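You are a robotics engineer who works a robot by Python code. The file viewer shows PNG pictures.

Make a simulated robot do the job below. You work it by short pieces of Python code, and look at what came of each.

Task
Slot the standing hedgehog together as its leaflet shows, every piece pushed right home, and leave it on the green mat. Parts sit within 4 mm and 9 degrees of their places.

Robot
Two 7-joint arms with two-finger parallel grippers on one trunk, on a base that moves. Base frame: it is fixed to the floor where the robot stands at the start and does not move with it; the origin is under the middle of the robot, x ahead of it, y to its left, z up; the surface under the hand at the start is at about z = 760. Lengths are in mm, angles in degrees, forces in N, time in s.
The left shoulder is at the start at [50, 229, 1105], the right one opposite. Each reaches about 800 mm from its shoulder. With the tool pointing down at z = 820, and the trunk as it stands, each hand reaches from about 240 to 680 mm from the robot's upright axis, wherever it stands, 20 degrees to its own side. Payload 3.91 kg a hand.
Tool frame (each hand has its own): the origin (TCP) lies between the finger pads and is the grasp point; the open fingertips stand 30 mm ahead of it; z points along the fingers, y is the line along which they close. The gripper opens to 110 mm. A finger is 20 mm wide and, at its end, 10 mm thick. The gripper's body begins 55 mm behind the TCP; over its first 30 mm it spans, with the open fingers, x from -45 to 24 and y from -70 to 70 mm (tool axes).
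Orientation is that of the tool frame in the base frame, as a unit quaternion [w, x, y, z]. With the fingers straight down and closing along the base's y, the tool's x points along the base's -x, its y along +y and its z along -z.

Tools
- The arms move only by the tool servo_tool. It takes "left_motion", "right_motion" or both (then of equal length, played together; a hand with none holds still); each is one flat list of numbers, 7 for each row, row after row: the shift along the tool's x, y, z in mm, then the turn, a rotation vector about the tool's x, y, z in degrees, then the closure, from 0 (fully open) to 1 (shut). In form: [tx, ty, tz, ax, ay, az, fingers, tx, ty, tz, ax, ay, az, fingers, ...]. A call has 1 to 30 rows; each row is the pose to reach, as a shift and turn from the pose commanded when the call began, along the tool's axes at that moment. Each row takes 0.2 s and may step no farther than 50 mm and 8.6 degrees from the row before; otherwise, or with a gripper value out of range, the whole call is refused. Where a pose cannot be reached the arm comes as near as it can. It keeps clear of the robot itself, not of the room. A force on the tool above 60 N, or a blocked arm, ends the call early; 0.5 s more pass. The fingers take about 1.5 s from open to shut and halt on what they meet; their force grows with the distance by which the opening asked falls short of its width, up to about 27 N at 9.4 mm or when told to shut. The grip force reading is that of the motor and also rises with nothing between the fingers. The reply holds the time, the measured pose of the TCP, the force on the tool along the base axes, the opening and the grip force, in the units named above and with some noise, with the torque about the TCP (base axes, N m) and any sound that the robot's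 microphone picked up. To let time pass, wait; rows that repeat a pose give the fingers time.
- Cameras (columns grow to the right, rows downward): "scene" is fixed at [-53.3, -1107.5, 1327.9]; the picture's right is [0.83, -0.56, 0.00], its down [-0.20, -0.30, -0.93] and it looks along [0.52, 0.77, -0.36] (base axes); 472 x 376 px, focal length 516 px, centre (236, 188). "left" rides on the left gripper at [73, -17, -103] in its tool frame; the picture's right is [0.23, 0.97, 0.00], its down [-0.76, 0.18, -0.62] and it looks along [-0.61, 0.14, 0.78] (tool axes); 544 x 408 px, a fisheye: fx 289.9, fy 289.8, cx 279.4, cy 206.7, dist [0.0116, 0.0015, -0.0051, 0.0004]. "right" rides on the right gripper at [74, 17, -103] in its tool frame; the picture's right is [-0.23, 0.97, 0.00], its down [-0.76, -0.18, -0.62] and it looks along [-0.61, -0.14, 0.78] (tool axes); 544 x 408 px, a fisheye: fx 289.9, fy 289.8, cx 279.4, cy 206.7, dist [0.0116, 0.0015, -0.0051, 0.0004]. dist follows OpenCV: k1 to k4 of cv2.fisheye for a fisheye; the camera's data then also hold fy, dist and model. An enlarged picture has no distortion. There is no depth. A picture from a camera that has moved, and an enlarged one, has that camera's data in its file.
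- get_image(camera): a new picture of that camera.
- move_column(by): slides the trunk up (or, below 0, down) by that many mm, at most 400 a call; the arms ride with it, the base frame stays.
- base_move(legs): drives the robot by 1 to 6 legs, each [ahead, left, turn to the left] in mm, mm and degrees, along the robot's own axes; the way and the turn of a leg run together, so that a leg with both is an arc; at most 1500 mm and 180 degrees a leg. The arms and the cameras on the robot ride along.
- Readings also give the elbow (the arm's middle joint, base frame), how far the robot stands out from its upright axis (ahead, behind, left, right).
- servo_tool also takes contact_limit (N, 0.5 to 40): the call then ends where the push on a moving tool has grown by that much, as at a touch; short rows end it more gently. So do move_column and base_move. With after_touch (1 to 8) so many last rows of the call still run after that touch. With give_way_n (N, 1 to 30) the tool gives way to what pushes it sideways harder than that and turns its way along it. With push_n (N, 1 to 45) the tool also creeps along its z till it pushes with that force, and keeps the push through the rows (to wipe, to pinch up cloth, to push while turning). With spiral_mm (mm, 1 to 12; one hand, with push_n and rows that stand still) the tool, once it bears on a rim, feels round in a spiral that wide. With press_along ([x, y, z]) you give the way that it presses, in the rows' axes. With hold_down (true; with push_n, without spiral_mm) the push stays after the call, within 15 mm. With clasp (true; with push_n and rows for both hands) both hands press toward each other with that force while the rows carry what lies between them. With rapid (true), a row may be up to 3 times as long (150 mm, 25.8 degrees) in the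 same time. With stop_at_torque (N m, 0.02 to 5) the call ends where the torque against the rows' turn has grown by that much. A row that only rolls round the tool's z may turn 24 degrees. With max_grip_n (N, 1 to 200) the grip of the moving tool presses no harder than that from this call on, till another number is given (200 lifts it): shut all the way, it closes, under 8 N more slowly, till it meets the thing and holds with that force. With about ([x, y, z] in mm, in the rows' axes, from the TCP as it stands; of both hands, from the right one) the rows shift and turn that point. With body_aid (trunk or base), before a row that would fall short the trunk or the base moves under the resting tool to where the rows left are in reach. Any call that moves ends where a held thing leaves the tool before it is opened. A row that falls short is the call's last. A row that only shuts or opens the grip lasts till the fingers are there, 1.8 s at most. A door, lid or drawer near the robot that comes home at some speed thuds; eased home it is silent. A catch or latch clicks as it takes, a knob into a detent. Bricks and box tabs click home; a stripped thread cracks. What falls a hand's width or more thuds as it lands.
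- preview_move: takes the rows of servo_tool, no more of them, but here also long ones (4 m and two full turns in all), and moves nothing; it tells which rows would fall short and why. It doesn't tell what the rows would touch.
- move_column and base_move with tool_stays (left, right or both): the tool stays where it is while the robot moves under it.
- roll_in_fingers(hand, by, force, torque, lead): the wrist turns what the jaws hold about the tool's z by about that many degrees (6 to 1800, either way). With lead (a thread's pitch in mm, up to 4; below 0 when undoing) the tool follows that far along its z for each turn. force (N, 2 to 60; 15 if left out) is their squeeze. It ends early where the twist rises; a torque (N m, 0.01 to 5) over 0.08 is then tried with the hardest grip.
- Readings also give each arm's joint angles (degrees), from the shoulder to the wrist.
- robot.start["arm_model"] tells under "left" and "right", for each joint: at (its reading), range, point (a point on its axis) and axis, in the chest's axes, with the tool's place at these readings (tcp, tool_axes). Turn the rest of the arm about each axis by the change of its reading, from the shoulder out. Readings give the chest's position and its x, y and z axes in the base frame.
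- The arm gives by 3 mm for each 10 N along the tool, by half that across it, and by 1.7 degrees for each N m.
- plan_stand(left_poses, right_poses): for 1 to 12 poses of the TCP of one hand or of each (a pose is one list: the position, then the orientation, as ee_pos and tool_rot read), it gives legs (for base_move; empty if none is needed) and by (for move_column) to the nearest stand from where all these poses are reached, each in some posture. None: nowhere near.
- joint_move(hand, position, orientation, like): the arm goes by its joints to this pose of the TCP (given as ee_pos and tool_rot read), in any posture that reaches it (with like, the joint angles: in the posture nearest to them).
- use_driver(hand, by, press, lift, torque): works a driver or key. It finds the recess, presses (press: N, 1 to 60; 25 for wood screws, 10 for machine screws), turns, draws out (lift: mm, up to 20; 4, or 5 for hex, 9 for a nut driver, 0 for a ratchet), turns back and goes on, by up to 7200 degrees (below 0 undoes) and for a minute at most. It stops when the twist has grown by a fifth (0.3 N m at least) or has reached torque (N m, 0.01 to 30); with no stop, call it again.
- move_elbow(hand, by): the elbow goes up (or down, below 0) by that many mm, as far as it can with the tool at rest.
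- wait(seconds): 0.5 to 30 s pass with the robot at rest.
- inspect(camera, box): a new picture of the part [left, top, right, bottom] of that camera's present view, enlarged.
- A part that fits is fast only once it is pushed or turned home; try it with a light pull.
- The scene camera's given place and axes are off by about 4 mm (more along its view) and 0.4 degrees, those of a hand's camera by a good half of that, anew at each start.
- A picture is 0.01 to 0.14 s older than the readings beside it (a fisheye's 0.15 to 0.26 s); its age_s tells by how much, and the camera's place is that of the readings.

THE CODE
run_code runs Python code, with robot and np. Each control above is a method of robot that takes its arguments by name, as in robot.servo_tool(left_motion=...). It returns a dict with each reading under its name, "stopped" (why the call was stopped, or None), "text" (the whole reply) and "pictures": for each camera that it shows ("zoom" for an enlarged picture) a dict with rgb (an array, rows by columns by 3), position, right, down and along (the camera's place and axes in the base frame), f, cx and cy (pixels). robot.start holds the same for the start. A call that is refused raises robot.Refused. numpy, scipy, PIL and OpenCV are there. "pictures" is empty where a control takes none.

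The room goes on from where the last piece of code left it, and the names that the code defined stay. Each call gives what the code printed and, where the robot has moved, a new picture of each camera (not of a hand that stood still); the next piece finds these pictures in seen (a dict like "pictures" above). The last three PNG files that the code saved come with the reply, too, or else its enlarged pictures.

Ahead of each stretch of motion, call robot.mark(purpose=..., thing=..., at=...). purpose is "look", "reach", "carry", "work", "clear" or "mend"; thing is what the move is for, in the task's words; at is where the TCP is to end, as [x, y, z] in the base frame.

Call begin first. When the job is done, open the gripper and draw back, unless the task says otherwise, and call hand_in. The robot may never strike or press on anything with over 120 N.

Request:
begin()

```text
The code runs in /workdir/runs/start0.
time_s: 0.0
left_ee_pos: [476.2, 59.6, 1018.6]
left_tool_rot: [0.0, 0.0, 1.0, -0.001]
left_contact_force: [0.1, -0.3, 0.1]
left_torque: [0.02, -0.02, 0.01]
left_opening: 110.3
left_gripper_force: 0.0
left_joint angles: [91.6, 19.8, -73.1, 86.8, -89.4, 107.5, -112.7]
left_elbow: [351.0, 315.4, 1120.3]
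right_ee_pos: [399.1, -267.2, 1031.5]
right_tool_rot: [0.001, 0.0, 1.0, 0.0]
right_contact_force: [0.0, -1.0, -0.7]
right_torque: [0.01, 0.01, 0.01]
right_opening: 110.1
right_gripper_force: 0.1
right_joint angles: [-29.0, 132.4, 35.0, 113.2, -56.6, 75.1, -138.0]
right_elbow: [171.1, -451.1, 1290.0]
trunk travel left (down, up): [-325.0, 178.0]
robot x, y, heading: [0.8, 0.1, 0.1]
stands out: [522.0, 295.0, 383.0, 525.0]
chest position: [-0.2, 0.2, 1104.2]
chest axes: [[1.0, 0.0, 0.0], [0.0, 1.0, 0.0], [0.0, 0.0, 1.0]]
at 0 s; pictures: scene, right, left
```

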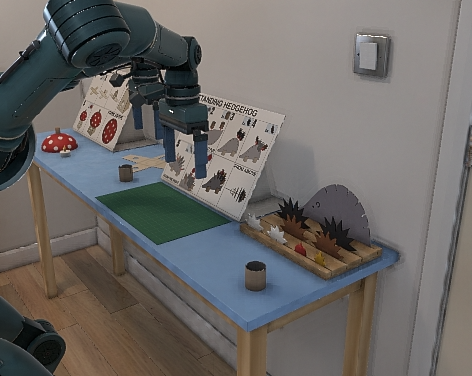

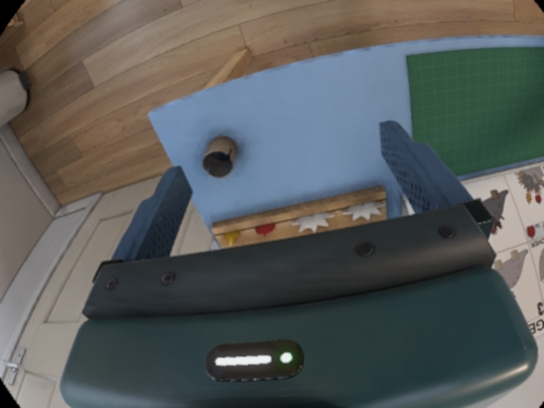

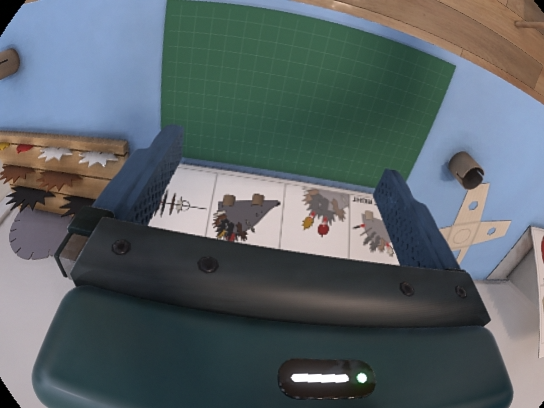

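```python
from PIL import Image
import cv2
def save(p,name,scale=1):
    im=Image.fromarray(p['rgb'] if isinstance(p,dict) else p)
    if scale!=1: im=im.resize((int(im.width*scale),int(im.height*scale)),Image.LANCZOS)
    im.save(name)
r=robot.inspect(camera='scene',box=[155,85,295,225]); z1=r['pictures']['zoom']; print(z1['rgb'].shape); save(z1,'a.png')
r=robot.inspect(camera='scene',box=[235,175,395,295]); z2=r['pictures']['zoom']; save(z2,'b.png')
print(r['text'])
print({k:v for k,v in z2.items() if k!='rgb'})
print(robot.start.keys())
print(robot.start['arm_model'])
```

```text
(376, 472, 3)
2.95 times; it has an f, cx and cy of its own
{'position': array([  -53.3, -1107.5,  1327.9]), 'right': array([ 0.8264, -0.563 ,  0.    ]), 'down': array([-0.2049, -0.3007, -0.9315]), 'along': array([ 0.5245,  0.7698, -0.3639]), 'f': 1523.8, 'cx': 2.9, 'cy': 49.3, 'age_s': 0.08}
dict_keys(['stopped', 'text', 'time_s', 'left_ee_pos', 'left_tool_rot', 'left_contact_force', 'left_torque', 'left_opening', 'left_gripper_force', 'left_joint angles', 'left_elbow', 'right_ee_pos', 'right_tool_rot', 'right_contact_force', 'right_torque', 'right_opening', 'right_gripper_force', 'right_joint angles', 'right_elbow', 'trunk travel left (down, up)', 'robot x, y, heading', 'stands out', 'chest position', 'chest axes', 'pictures', 'arm_model'])
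{'left': {'at': [91.6, 19.8, -73.15, 86.75, -89.43, 107.45, -112.71], 'range': [[-66.0, 170.0], [-23.0, 147.0], [-147.0, 147.0], [2.0, 144.0], [-164.0, 164.0], [-115.0, 115.0], [-172.0, 172.0]], 'point': [[50.0, 164.6, 0.0], [50.0, 229.0, 0.0], [137.5, 260.5, 2.4], [347.9, 316.0, 14.1], [401.7, 239.3, 43.1], [476.9, 59.8, 104.3], [476.9, 59.8, 49.3]], 'axis': [[0.0, -1.0, 0.0], [-0.028, 0.0, 0.9996], [-0.9405, -0.3387, -0.0263], [0.1249, -0.2728, -0.9539], [-0.3687, 0.8798, -0.2999], [0.9223, 0.3865, -0.0001], [0.0001, 0.0, 1.0]], 'slides': [False, False, False, False, False, False, False], 'tcp': [476.9, 59.8, -85.7], 'tool_axes': [[-1.0, -0.0004, 0.0001], [-0.0004, 1.0, 0.0], [-0.0001, 0.0, -1.0]]}, 'right': {'at': [-28.97, 132.39, 34.98, 113.17, -56.61, 75.12, -138.05], 'range': [[-66.0, 170.0], [-23.0, 147.0], [-147.0, 147.0], [2.0, 144.0], [-164.0, 164.0], [-115.0, 115.0], [-172.0, 172.0]], 'point': [[50.0, -164.6, 0.0], [50.0, -229.0, 0.0], [80.4, -297.7, 54.9], [169.7, -450.2, 182.3], [252.0, -398.7, 168.3], [398.6, -267.0, 116.0], [398.7, -266.9, 61.0]], 'axis': [[0.0, -1.0, 0.0], [-0.8749, 0.0, 0.4844], [0.3266, -0.7385, 0.5898], [-0.2085, 0.5524, 0.8071], [0.719, 0.646, -0.2564], [-0.6683, 0.7439, 0.0], [0.0003, 0.0003, -1.0]], 'slides': [False, False, False, False, False, False, False], 'tcp': [398.7, -266.9, -74.0], 'tool_axes': [[-1.0, 0.0003, -0.0003], [0.0003, 1.0, 0.0003], [0.0003, 0.0003, -1.0]]}}
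at 0 s; pictures: a.png, b.png
```

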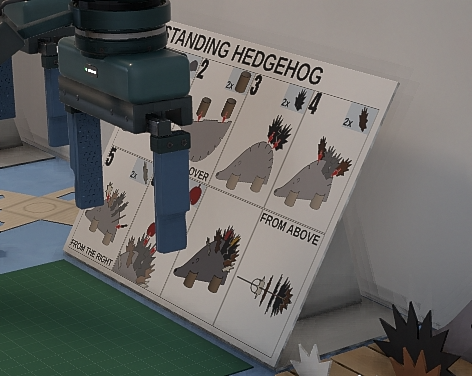

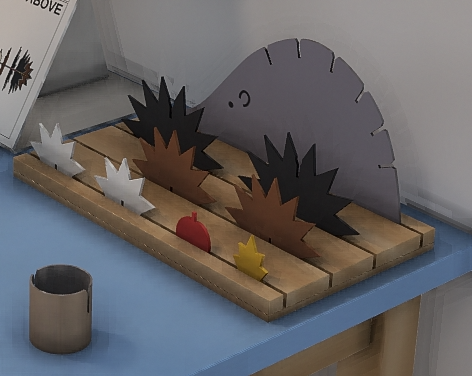

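```python
def zoom(cam,box,name=None,scale=2):
    r=robot.inspect(camera=cam,box=box); z=r['pictures']['zoom']
    if name: save(z,name,scale)
    return z
z=zoom('scene',[200,100,290,172],'a.png')
z=zoom('scene',[185,155,275,227],'b.png')
z=zoom('left',[140,160,420,280],'c.png')
```

```text
at 0 s; pictures: a.png, b.png, c.png
```

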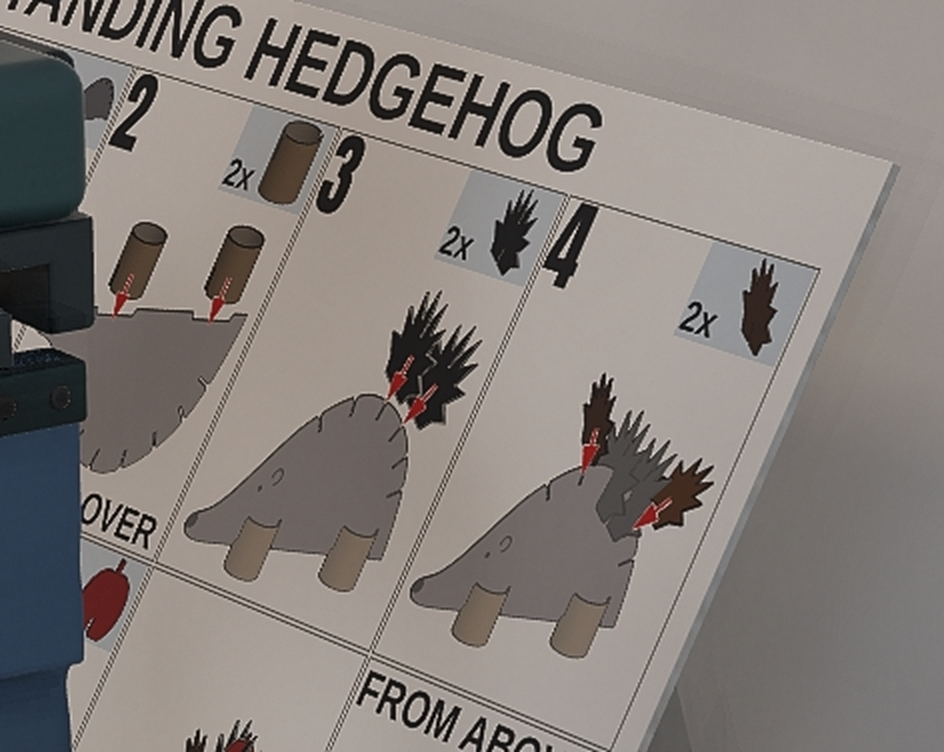

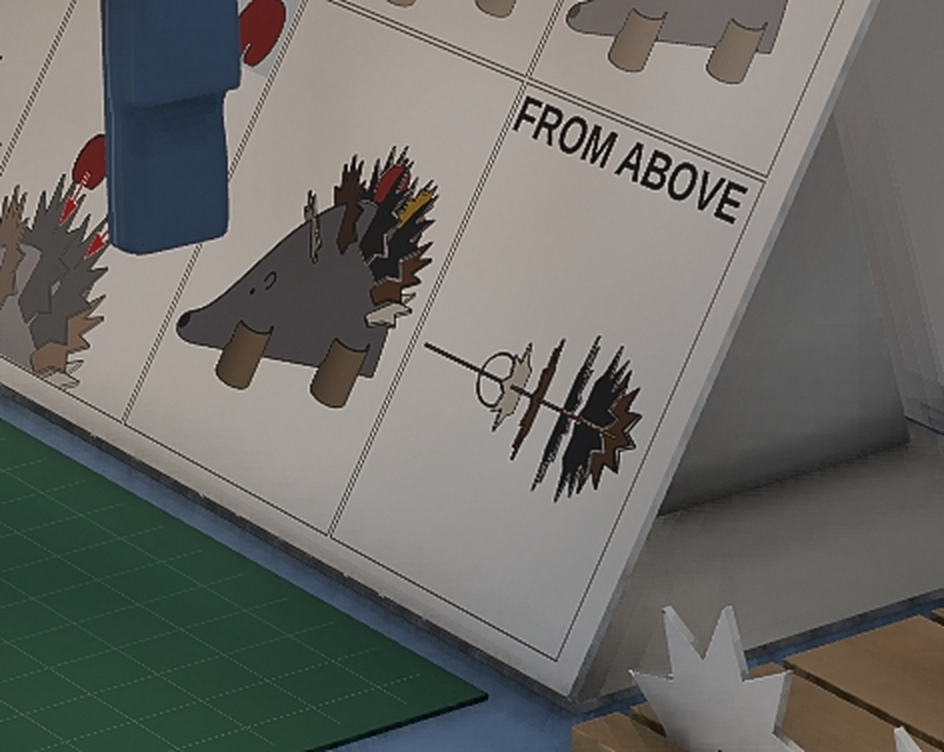

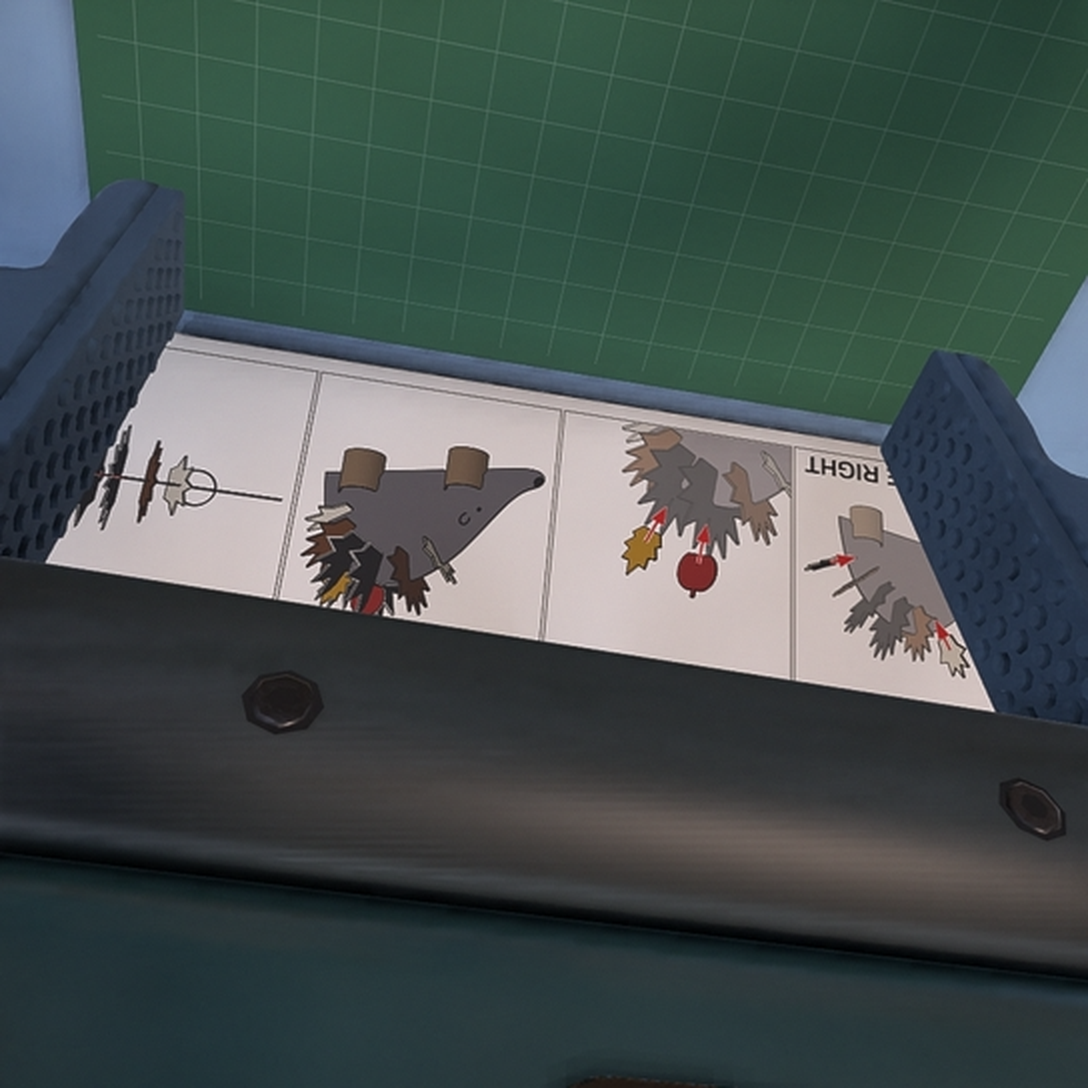

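```python
z=zoom('scene',[290,175,380,247],'a.png')
z=zoom('scene',[240,195,320,259],'b.png')
z=zoom('scene',[280,215,360,279],'c.png')
```

```text
at 0 s; pictures: a.png, b.png, c.png
```

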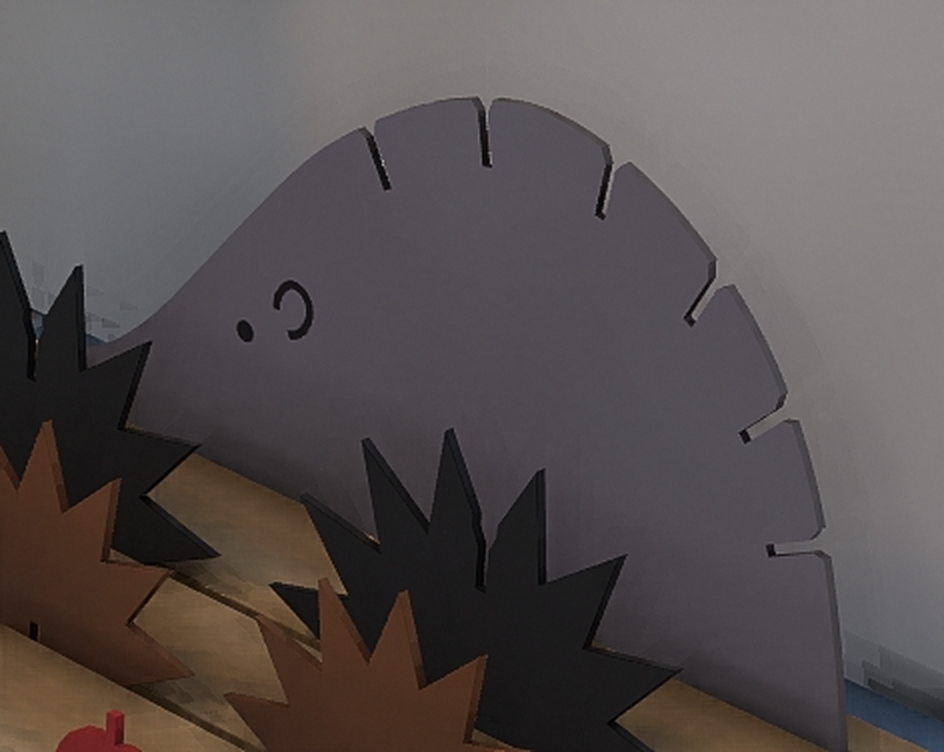

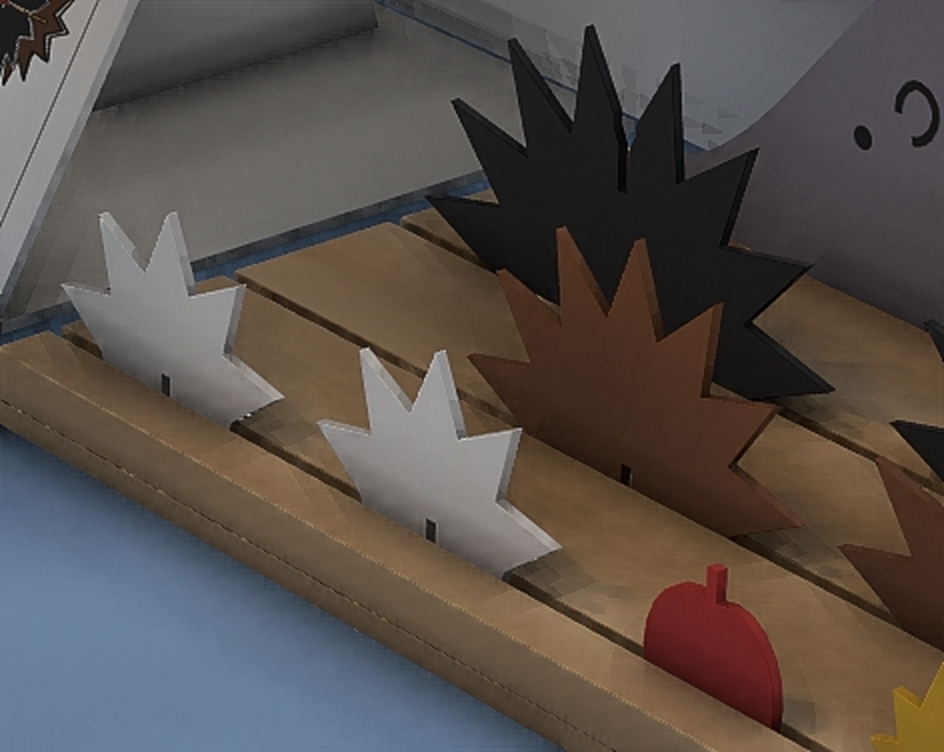

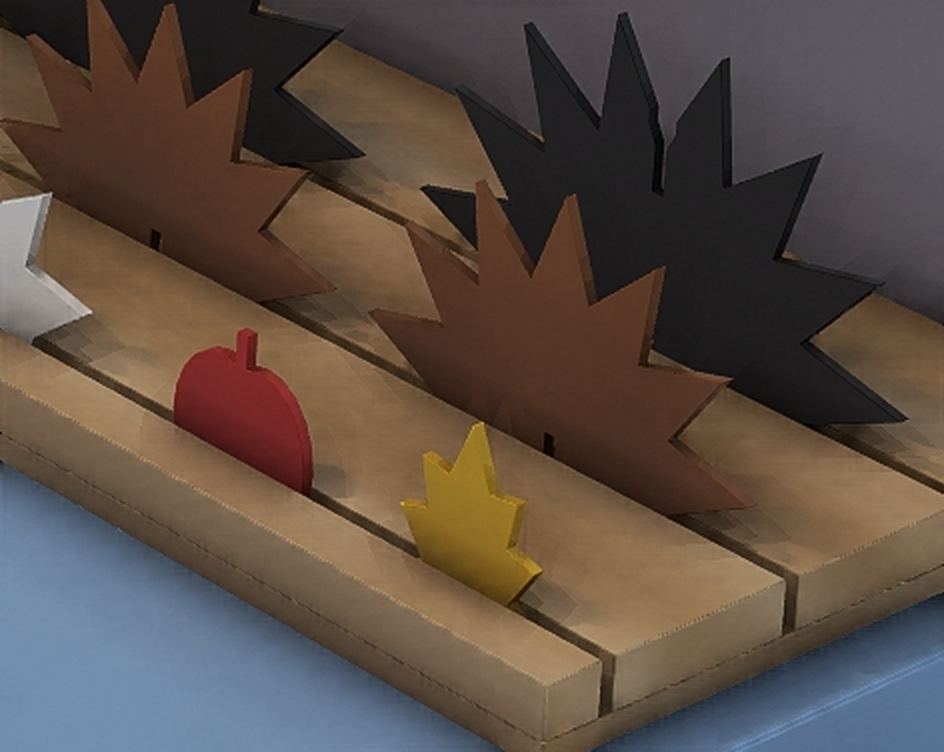

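```python
z=zoom('left',[0,120,150,270],'a.png')
z=zoom('left',[430,135,510,215],'b.png')
z=zoom('right',[185,120,265,200],'c.png')
```

```text
at 0 s; pictures: a.png, b.png, c.png
```

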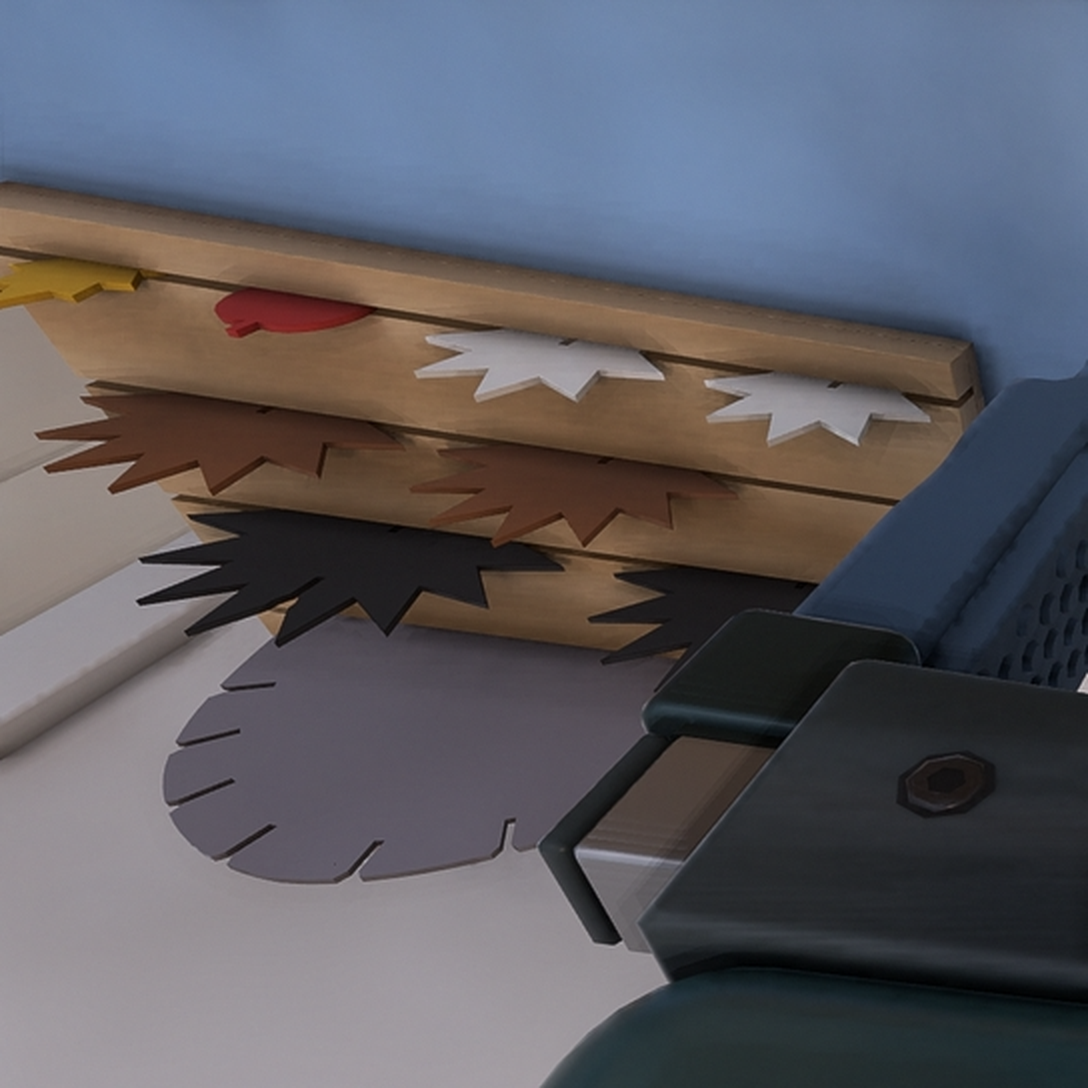

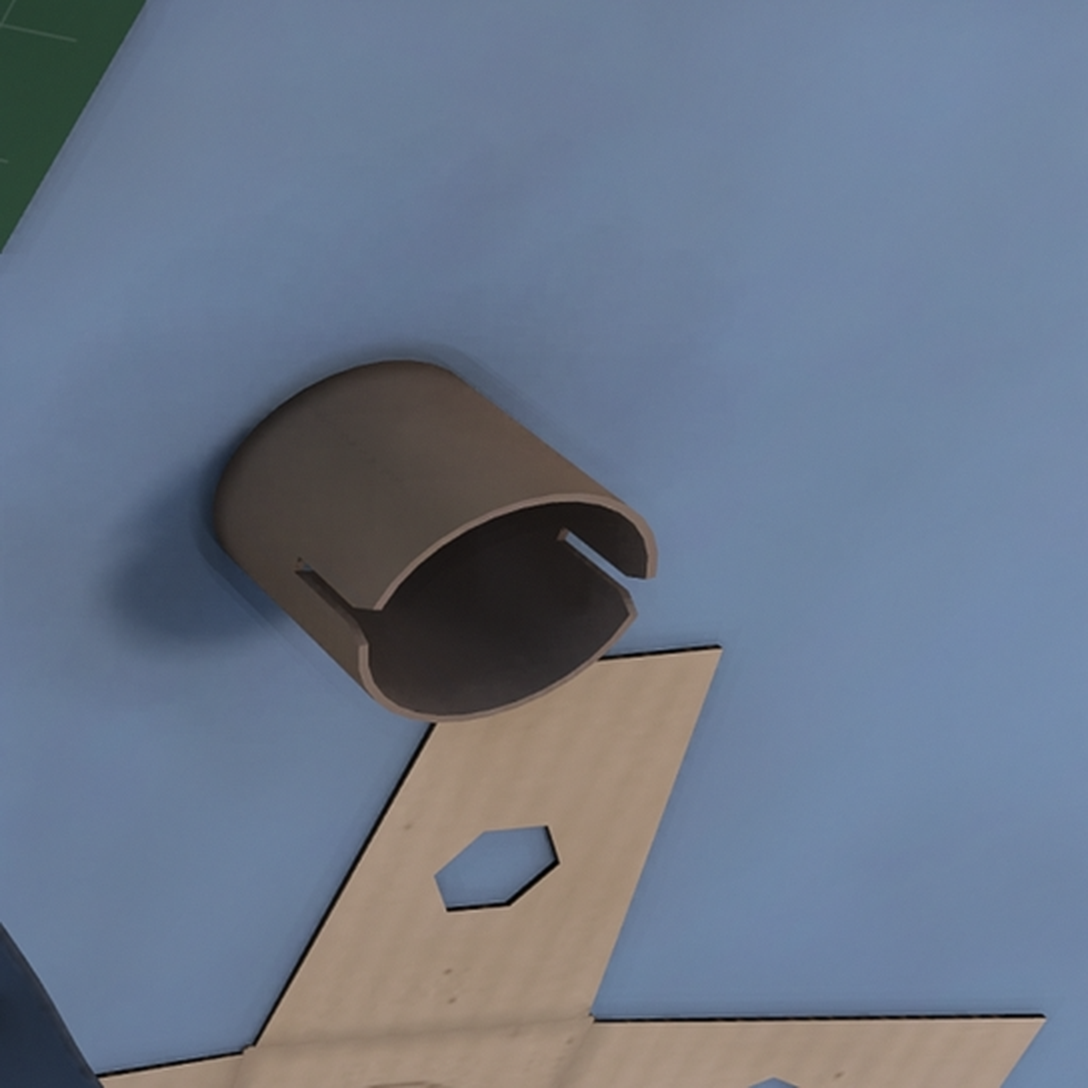

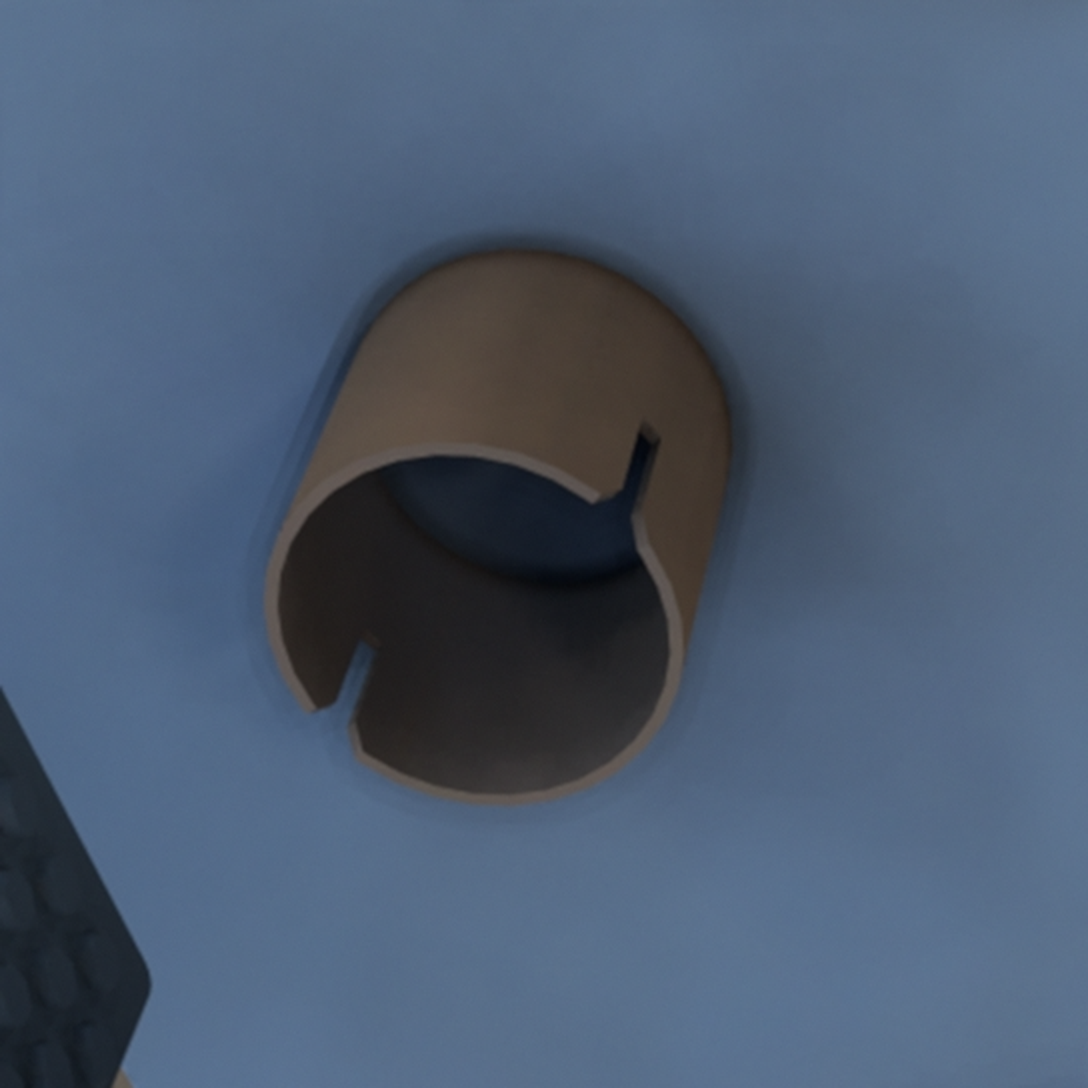

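```python
import pickle
from scipy.spatial.transform import Rotation as Rot
from scipy.optimize import least_squares
np.set_printoptions(precision=2,suppress=True,linewidth=160)
def ray(p,u,v):
    if 'dist' in p and p.get('dist') is not None:
        K=np.array([[p['f'],0,p['cx']],[0,p.get('fy',p['f']),p['cy']],[0,0,1.]])
        xy=cv2.fisheye.undistortPoints(np.array([[[u,v]]],float),K,np.array(p['dist'],float))[0,0]
    else: xy=np.array([(u-p['cx'])/p['f'],(v-p['cy'])/p['f']])
    d=xy[0]*np.array(p['right'])+xy[1]*np.array(p['down'])+np.array(p['along'])
    return np.array(p['position'],float),d/np.linalg.norm(d)
def proj(p,X):
    X=np.atleast_2d(X)-np.array(p['position'])
    c=np.stack([X@p['right'],X@p['down'],X@p['along']],1)
    if 'dist' in p and p.get('dist') is not None:
        r=np.hypot(c[:,0],c[:,1]);th=np.arctan2(r,c[:,2]);k=p['dist']
        td=th*(1+k[0]*th**2+k[1]*th**4+k[2]*th**6+k[3]*th**8)
        return np.stack([p['cx']+p['f']*td*c[:,0]/r,p['cy']+p.get('fy',p['f'])*td*c[:,1]/r],1)
    return np.stack([p['cx']+p['f']*c[:,0]/c[:,2],p['cy']+p['f']*c[:,1]/c[:,2]],1)
def onplane(p,u,v,P0,n):
    o,d=ray(p,u,v);n=np.array(n,float);return o+d*((np.array(P0)-o)@n)/(d@n)
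def onz(p,u,v,z): return onplane(p,u,v,[0,0,z],[0,0,1])
def tri(obs):
    A=np.zeros((3,3));b=np.zeros(3);R=[ray(*o) for o in obs]
    for o,d in R:
        M=np.eye(3)-np.outer(d,d);A+=M;b+=M@o
    X=np.linalg.solve(A,b)
    return X,[round(float(np.linalg.norm(np.cross(X-o,d))),2) for o,d in R]
Z={}
Z['s_body']=zoom('scene',[290,175,380,247])
Z['s_r1']=zoom('scene',[240,195,320,259])
Z['s_r2']=zoom('scene',[280,215,360,279])
Z['l_rack']=zoom('left',[0,120,150,270])
Z['l_tube']=zoom('left',[430,135,510,215])
Z['r_tube']=zoom('right',[185,120,265,200])
Z['r_rack']=zoom('right',[200,130,400,300],'a.png')
Z['s_tubeR']=zoom('scene',[216,245,296,309],'b.png')
Z['s_tubeL']=zoom('scene',[90,140,170,204],'c.png')
S0=robot.start['pictures']
for k in Z: print(k,Z[k]['rgb'].shape,{a:b for a,b in Z[k].items() if a!='rgb'})
for k in S0: print(k,{a:b for a,b in S0[k].items() if a!='rgb'})
```

```text
s_body (376, 472, 3) {'position': array([  -53.3, -1107.5,  1327.9]), 'right': array([ 0.83, -0.56,  0.  ]), 'down': array([-0.2 , -0.3 , -0.93]), 'along': array([ 0.52,  0.77, -0.36]), 'f': 2697.4, 'cx': -281.0, 'cy': 67.9, 'age_s': 0.08}
s_r1 (376, 472, 3) {'position': array([  -53.3, -1107.5,  1327.9]), 'right': array([ 0.83, -0.56,  0.  ]), 'down': array([-0.2 , -0.3 , -0.93]), 'along': array([ 0.52,  0.77, -0.36]), 'f': 3034.6, 'cx': -22.5, 'cy': -41.1, 'age_s': 0.08}
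s_r2 (376, 472, 3) {'position': array([  -53.3, -1107.5,  1327.9]), 'right': array([ 0.83, -0.56,  0.  ]), 'down': array([-0.2 , -0.3 , -0.93]), 'along': array([ 0.52,  0.77, -0.36]), 'f': 3034.6, 'cx': -257.5, 'cy': -158.6, 'age_s': 0.08}
l_rack (544, 544, 3) {'position': array([ 402.9,   41.9, 1121.3]), 'right': array([-0.23,  0.97, -0.  ]), 'down': array([0.76, 0.18, 0.62]), 'along': array([ 0.61,  0.14, -0.78]), 'f': 537.6, 'cx': 800.5, 'cy': 307.4, 'age_s': 0.162}
l_tube (544, 544, 3) {'position': array([ 402.9,   41.9, 1121.3]), 'right': array([-0.23,  0.97, -0.  ]), 'down': array([0.76, 0.18, 0.62]), 'along': array([ 0.61,  0.14, -0.78]), 'f': 1161.8, 'cx': -662.0, 'cy': 438.4, 'age_s': 0.162}
r_tube (544, 544, 3) {'position': array([ 327.2, -249.7, 1134.7]), 'right': array([0.23, 0.97, 0.  ]), 'down': array([ 0.76, -0.18,  0.62]), 'along': array([ 0.61, -0.14, -0.78]), 'f': 1825.5, 'cx': 634.3, 'cy': 584.6, 'age_s': 0.219}
r_rack (544, 544, 3) {'position': array([ 327.2, -249.7, 1134.7]), 'right': array([0.23, 0.97, 0.  ]), 'down': array([ 0.76, -0.18,  0.62]), 'along': array([ 0.61, -0.14, -0.78]), 'f': 726.9, 'cx': 211.2, 'cy': 247.6, 'age_s': 0.219}
s_tubeR (376, 472, 3) {'position': array([  -53.3, -1107.5,  1327.9]), 'right': array([ 0.83, -0.56,  0.  ]), 'down': array([-0.2 , -0.3 , -0.93]), 'along': array([ 0.52,  0.77, -0.36]), 'f': 3034.6, 'cx': 118.5, 'cy': -334.9, 'age_s': 0.08}
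s_tubeL (376, 472, 3) {'position': array([  -53.3, -1107.5,  1327.9]), 'right': array([ 0.83, -0.56,  0.  ]), 'down': array([-0.2 , -0.3 , -0.93]), 'along': array([ 0.52,  0.77, -0.36]), 'f': 3034.6, 'cx': 858.8, 'cy': 282.0, 'age_s': 0.08}
scene {'position': array([  -53.3, -1107.5,  1327.9]), 'right': array([ 0.83, -0.56,  0.  ]), 'down': array([-0.2 , -0.3 , -0.93]), 'along': array([ 0.52,  0.77, -0.36]), 'f': 516.5, 'cx': 236.0, 'cy': 188.0, 'age_s': 0.08}
right {'position': array([ 327.2, -249.7, 1134.7]), 'right': array([0.23, 0.97, 0.  ]), 'down': array([ 0.76, -0.18,  0.62]), 'along': array([ 0.61, -0.14, -0.78]), 'f': 289.9, 'cx': 279.4, 'cy': 206.7, 'fy': 289.8, 'dist': array([ 0.01,  0.  , -0.01,  0.  ]), 'model': 'fisheye', 'age_s': 0.219}
left {'position': array([ 402.9,   41.9, 1121.3]), 'right': array([-0.23,  0.97, -0.  ]), 'down': array([0.76, 0.18, 0.62]), 'along': array([ 0.61,  0.14, -0.78]), 'f': 289.9, 'cx': 279.4, 'cy': 206.7, 'fy': 289.8, 'dist': array([ 0.01,  0.  , -0.01,  0.  ]), 'model': 'fisheye', 'age_s': 0.162}
at 0 s; pictures: a.png, b.png, c.png
```

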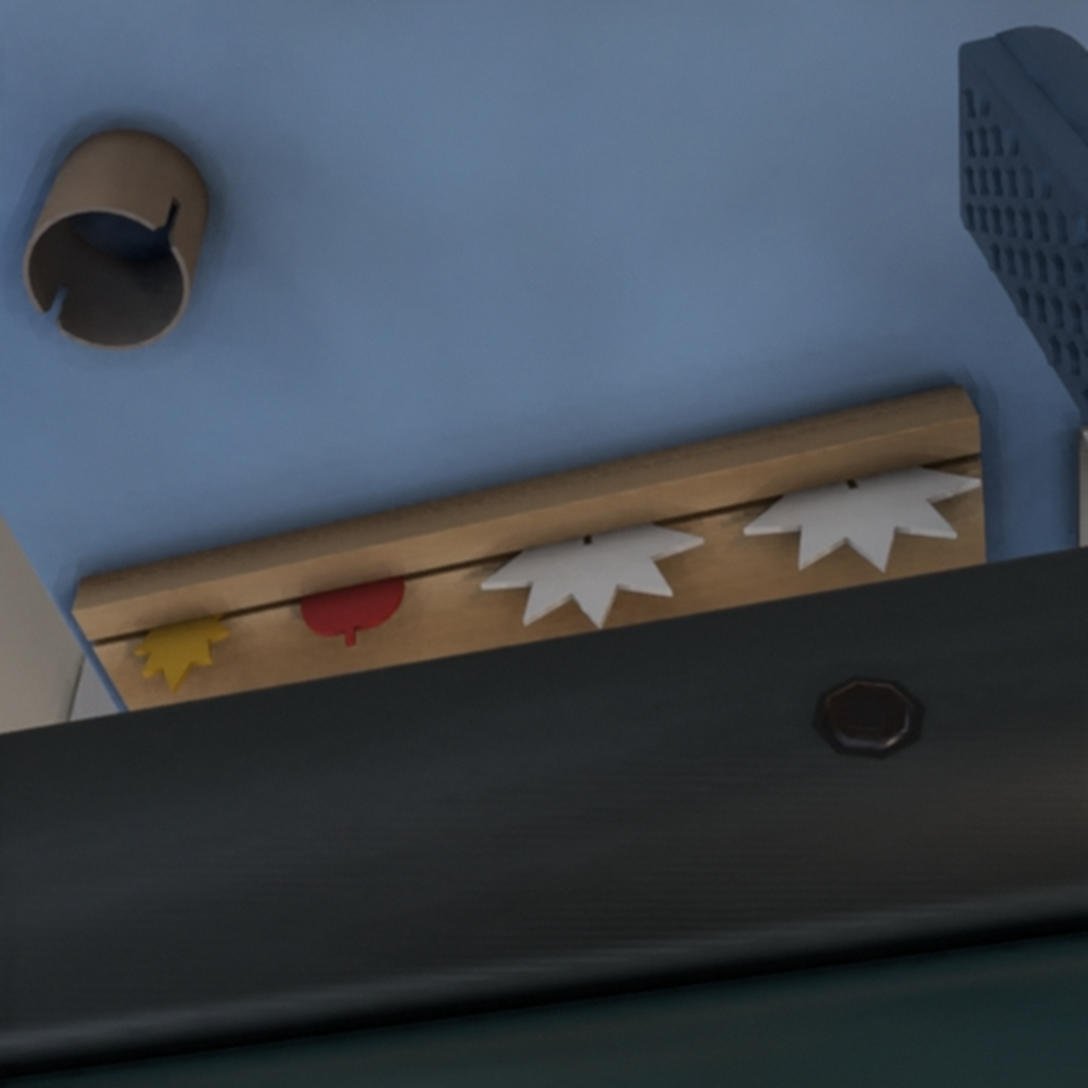

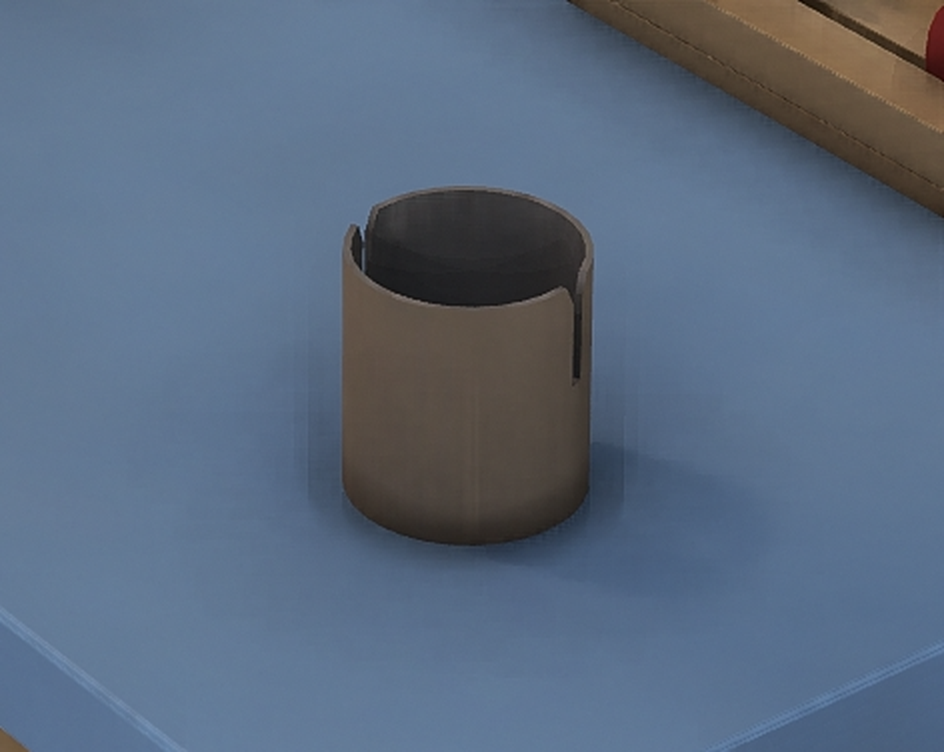

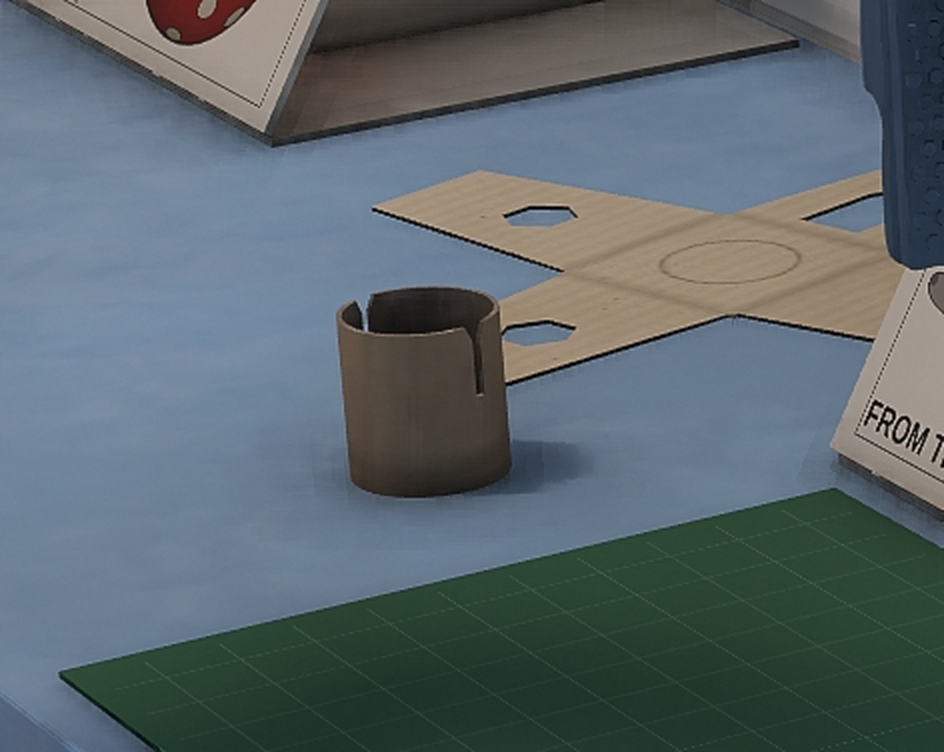

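```python
def T(*obs,s=2):
    X,e=tri([(Z[k],(u+.5)/s-.5,(v+.5)/s-.5) for k,u,v in obs]); return X,e
for name,o in {
'w1 a':[('s_r1',62,285),('l_rack',930,421),('r_rack',980,483)],
'w1 b':[('s_r1',104,213),('l_rack',857,444),('r_rack',955,537)],
'w1 c':[('s_r1',174,212),('l_rack',768,445),('r_rack',884,571)],
'w1 d':[('s_r1',243,285),('l_rack',706,418),('r_rack',800,570)],
'w1 e':[('s_r1',283,398),('l_rack',705,383),('r_rack',744,533)],
'w1 slot':[('s_r1',165,375),('l_rack',833,386),('r_rack',853,487)],
'w2 c':[('s_r1',443,350),('l_rack',476,401),('r_rack',599,628)],
'w2 slot':[('s_r1',430,520),('l_rack',565,344),('r_rack',589,543)],
'apple':[('s_r2',247,331),('l_rack',232,333),('r_rack',350,644)],
'br1 c':[('s_r1',642,239),('l_rack',492,545)],
'br2 c':[('s_r2',571,196),('l_rack',110,492)],
'bl2 slot':[('s_r2',657,191),('l_rack',318,579)],
'body s1':[('s_body',388,188),('l_rack',511,820)],
'body s2':[('s_body',487,165),('l_rack',379,843)],
'body s3':[('s_body',601,215),('l_rack',272,826)],
'body s4':[('s_body',690,321),('l_rack',233,781)],
'body s5':[('s_body',744,437),('l_rack',240,732)],
'body s6':[('s_body',770,550),('l_rack',274,684)],
'tubeR slot a':[('s_tubeR',576,382),('r_tube',368,642)],
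'tubeL slot a':[('s_tubeL',480,394),('l_tube',303,566)],
}.items():
    print(name,*T(*o))
for u,v in [(96,197),(162,182),(232,221),(156,244)]: print(onz(S0['scene'],u,v,762))
for u,v in [(456,66),(161,157),(405,190),(168,0)]: print(onz(S0['left'],u,v,762))
for u,v in [(406,55),(150,113)]: print(onz(S0['right'],u,v,762))
for u,v in [(248,322),(399,251)]: print(onz(S0['scene'],u,v,760))
```

```text
w1 a [ 632.04 -145.31  783.86] [2.32, 1.57, 0.8]
w1 b [ 632.75 -158.71  805.13] [1.78, 1.09, 0.76]
w1 c [ 633.83 -181.58  813.45] [1.52, 0.98, 0.56]
w1 d [ 634.3  -204.8   805.63] [1.48, 0.39, 1.11]
w1 e [ 635.02 -217.87  784.64] [1.15, 0.53, 0.62]
w1 slot [ 631.91 -181.53  775.9 ] [1.06, 0.61, 0.68]
w2 c [ 637.13 -266.68  814.24] [1.42, 1.12, 0.41]
w2 slot [ 635.19 -266.21  776.89] [1.01, 0.78, 0.25]
apple [ 639.53 -346.36  800.01] [1.23, 0.85, 0.39]
br1 c [ 684.92 -269.4   827.19] [1.34, 1.34]
br2 c [ 689.07 -378.95  827.96] [1.41, 1.41]
bl2 slot [ 734.65 -357.14  807.73] [1.57, 1.57]
body s1 [ 783.34 -272.08  862.95] [1.76, 1.76]
body s2 [ 784.04 -302.04  878.47] [1.85, 1.85]
body s3 [ 785.29 -336.16  877.05] [1.45, 1.45]
body s4 [ 787.1  -362.96  860.46] [1.38, 1.38]
body s5 [ 788.44 -380.15  838.68] [1.42, 1.42]
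body s6 [ 789.03 -389.85  814.75] [1.14, 1.14]
tubeR slot a [ 504.37 -393.19  781.45] [0.73, 0.73]
tubeL slot a [542.51 365.11 771.07] [0.5, 0.5]
[388.74 257.88 762.  ]
[601.39 261.18 762.  ]
[621.65 -98.5  762.  ]
[ 402.3  -103.99  762.  ]
[392.86 282.07 762.  ]
[630.37 -84.48 762.  ]
[601.61 296.26 762.  ]
[409.06 -91.49 762.  ]
[407.67 -98.92 762.  ]
[ 408.51 -456.82  762.  ]
[ 406.73 -471.01  760.  ]
[ 850.91 -446.92  760.  ]
at 0 s; pictures: none, as the robot has not moved
```

```python
Z['s_low']=zoom('scene',[0,150,280,376],'a.png')
Z['s_back']=zoom('scene',[330,200,450,296],'b.png')
Z['l_mat']=zoom('left',[130,0,480,220],'c.png')
for u,v in [(65,345),(50,325),(30,330),(60,376),(0,295)]:
    print((u,v),[onplane(S0['scene'],u,v,[0,y,0],[0,1,0]) for y in (-120,0,120)])
```

```text
(65, 345) [array([ 162.08, -120.  ,  589.04]), array([188.25,   0.  , 499.26]), array([214.43, 120.  , 409.47])]
(50, 325) [array([ 137.56, -120.  ,  652.1 ]), array([160.75,   0.  , 569.98]), array([183.94, 120.  , 487.86])]
(30, 330) [array([  96.79, -120.  ,  656.34]), array([115.03,   0.  , 574.73]), array([133.27, 120.  , 493.13])]
(60, 376) [array([ 141.74, -120.  ,  513.33]), array([165.44,   0.  , 414.35]), array([189.15, 120.  , 315.36])]
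(0, 295) [array([  53.61, -120.  ,  757.9 ]), array([ 66.61,   0.  , 688.63]), array([ 79.6 , 120.  , 619.36])]
at 0 s; pictures: a.png, b.png, c.png
```

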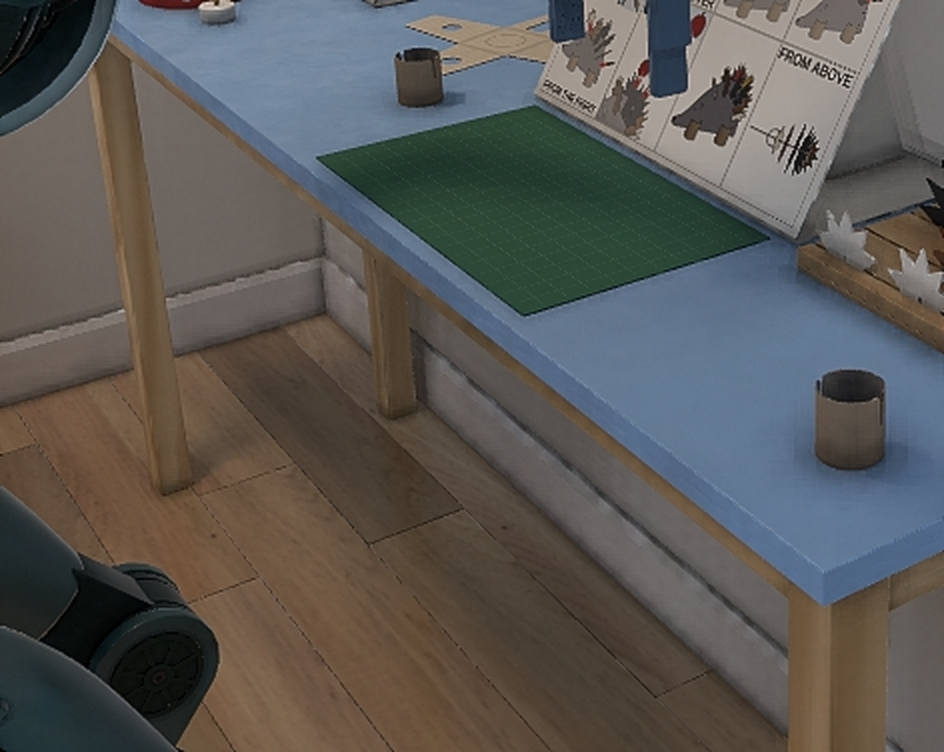

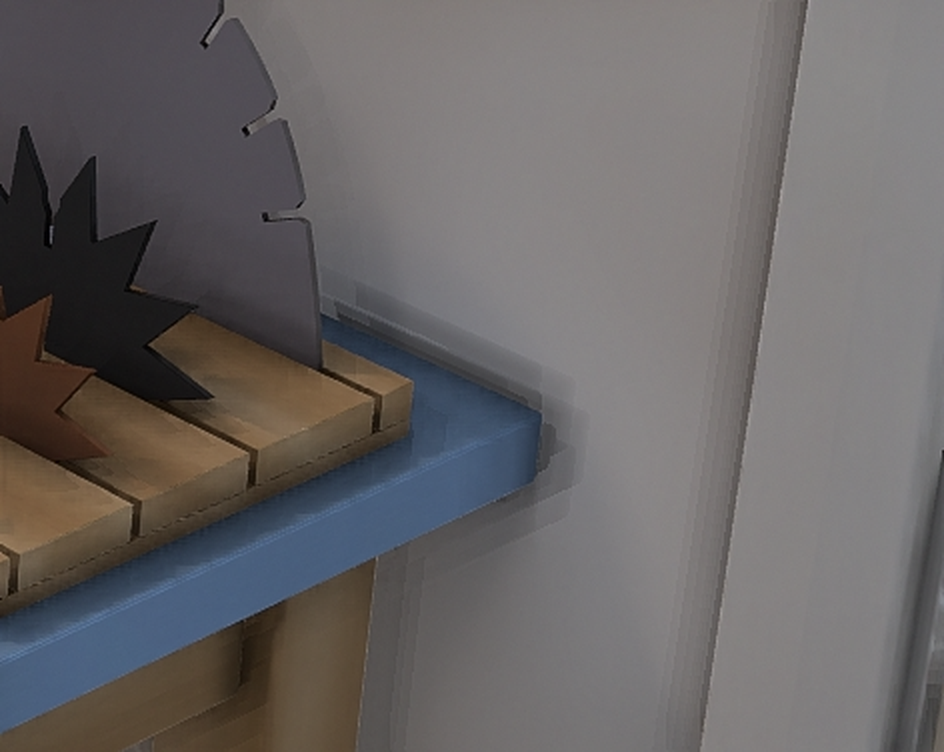

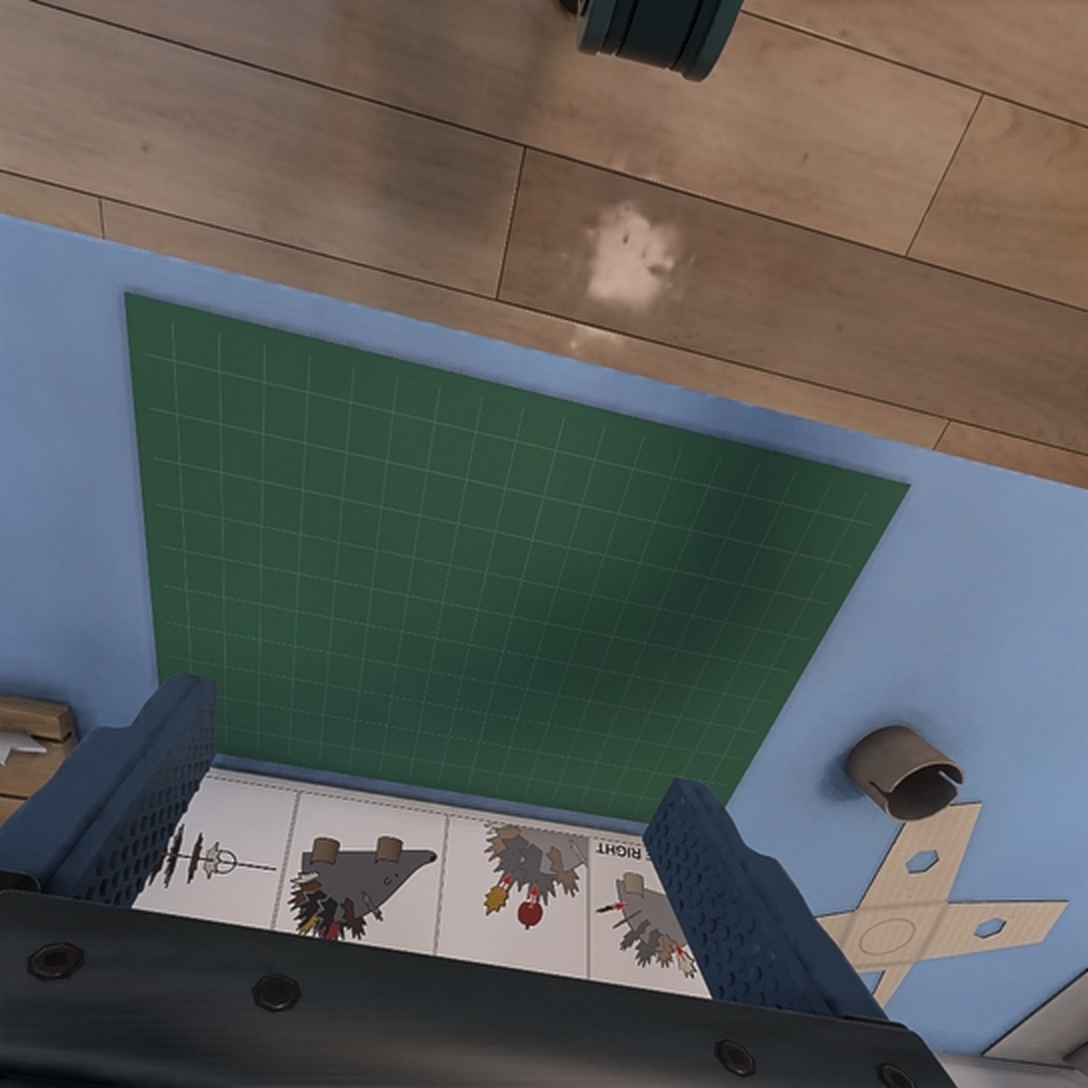

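```python
from PIL import ImageDraw
def zoom_at(cam,X,half,base=None):
    p=base or robot.get_image(camera=cam)['pictures'][cam]
    u,v=proj(p,X)[0]
    H,W=p['rgb'].shape[:2]
    hv=half*(376/472) if cam=='scene' else half
    box=[max(0,u-half),max(0,v-hv),min(W,u+half),min(H,v+hv)]
    return zoom(cam,[int(round(b)) for b in box])
def crop(p,c,h,s,grid=10,pts=None,gam=1.0):
    # crop round pixel c with half size h, scale s; tick labels in picture pixels
    x0,y0=int(round(c[0]-h)),int(round(c[1]-h))
    a=p['rgb']
    if gam!=1: a=(255*(a/255.)**gam).astype(np.uint8)
    im=Image.fromarray(a).crop((x0,y0,x0+2*h,y0+2*h)).resize((2*h*s,2*h*s),Image.BICUBIC)
    d=ImageDraw.Draw(im)
    if grid:
        for x in range((x0//grid+1)*grid,x0+2*h,grid):
            X=(x-x0+.5)*s; d.line([(X,0),(X,6)],fill='yellow'); d.text((X-8,7),str(x),fill='yellow')
            for y in range((y0//grid+1)*grid,y0+2*h,grid):
                Y=(y-y0+.5)*s; d.point([(X,Y)],fill='yellow')
        for y in range((y0//grid+1)*grid,y0+2*h,grid):
            Y=(y-y0+.5)*s; d.line([(0,Y),(6,Y)],fill='yellow'); d.text((8,Y-5),str(y),fill='yellow')
    if pts is not None:
        for u,v in pts:
            X=(u-x0+.5)*s;Y=(v-y0+.5)*s; d.ellipse([X-2,Y-2,X+2,Y+2],outline='red')
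    return im
def montage(ims,cols,name):
    w=max(i.width for i in ims);h=max(i.height for i in ims);rows=(len(ims)+cols-1)//cols
    M=Image.new('RGB',(w*cols,h*rows))
    for k,i in enumerate(ims): M.paste(i,((k%cols)*w,(k//cols)*h))
    M.save(name)
mat=[np.array(x,float) for x in [(397,288,752),(616,295,752),(632,-85,752),(410,-92,752)]]
ims=[]
for cam,ids in [('scene',[0,1,2,3]),('left',[0,2,3]),('right',[3])]:
    for i in ids:
        z=zoom_at(cam,mat[i],40,S0[cam]); Z[f'{cam[0]}_m{i}']=z
        ims.append(crop(z,proj(z,mat[i])[0],45,4,grid=10))
montage(ims,4,'a.png')
```

```text
at 0 s; pictures: a.png
```

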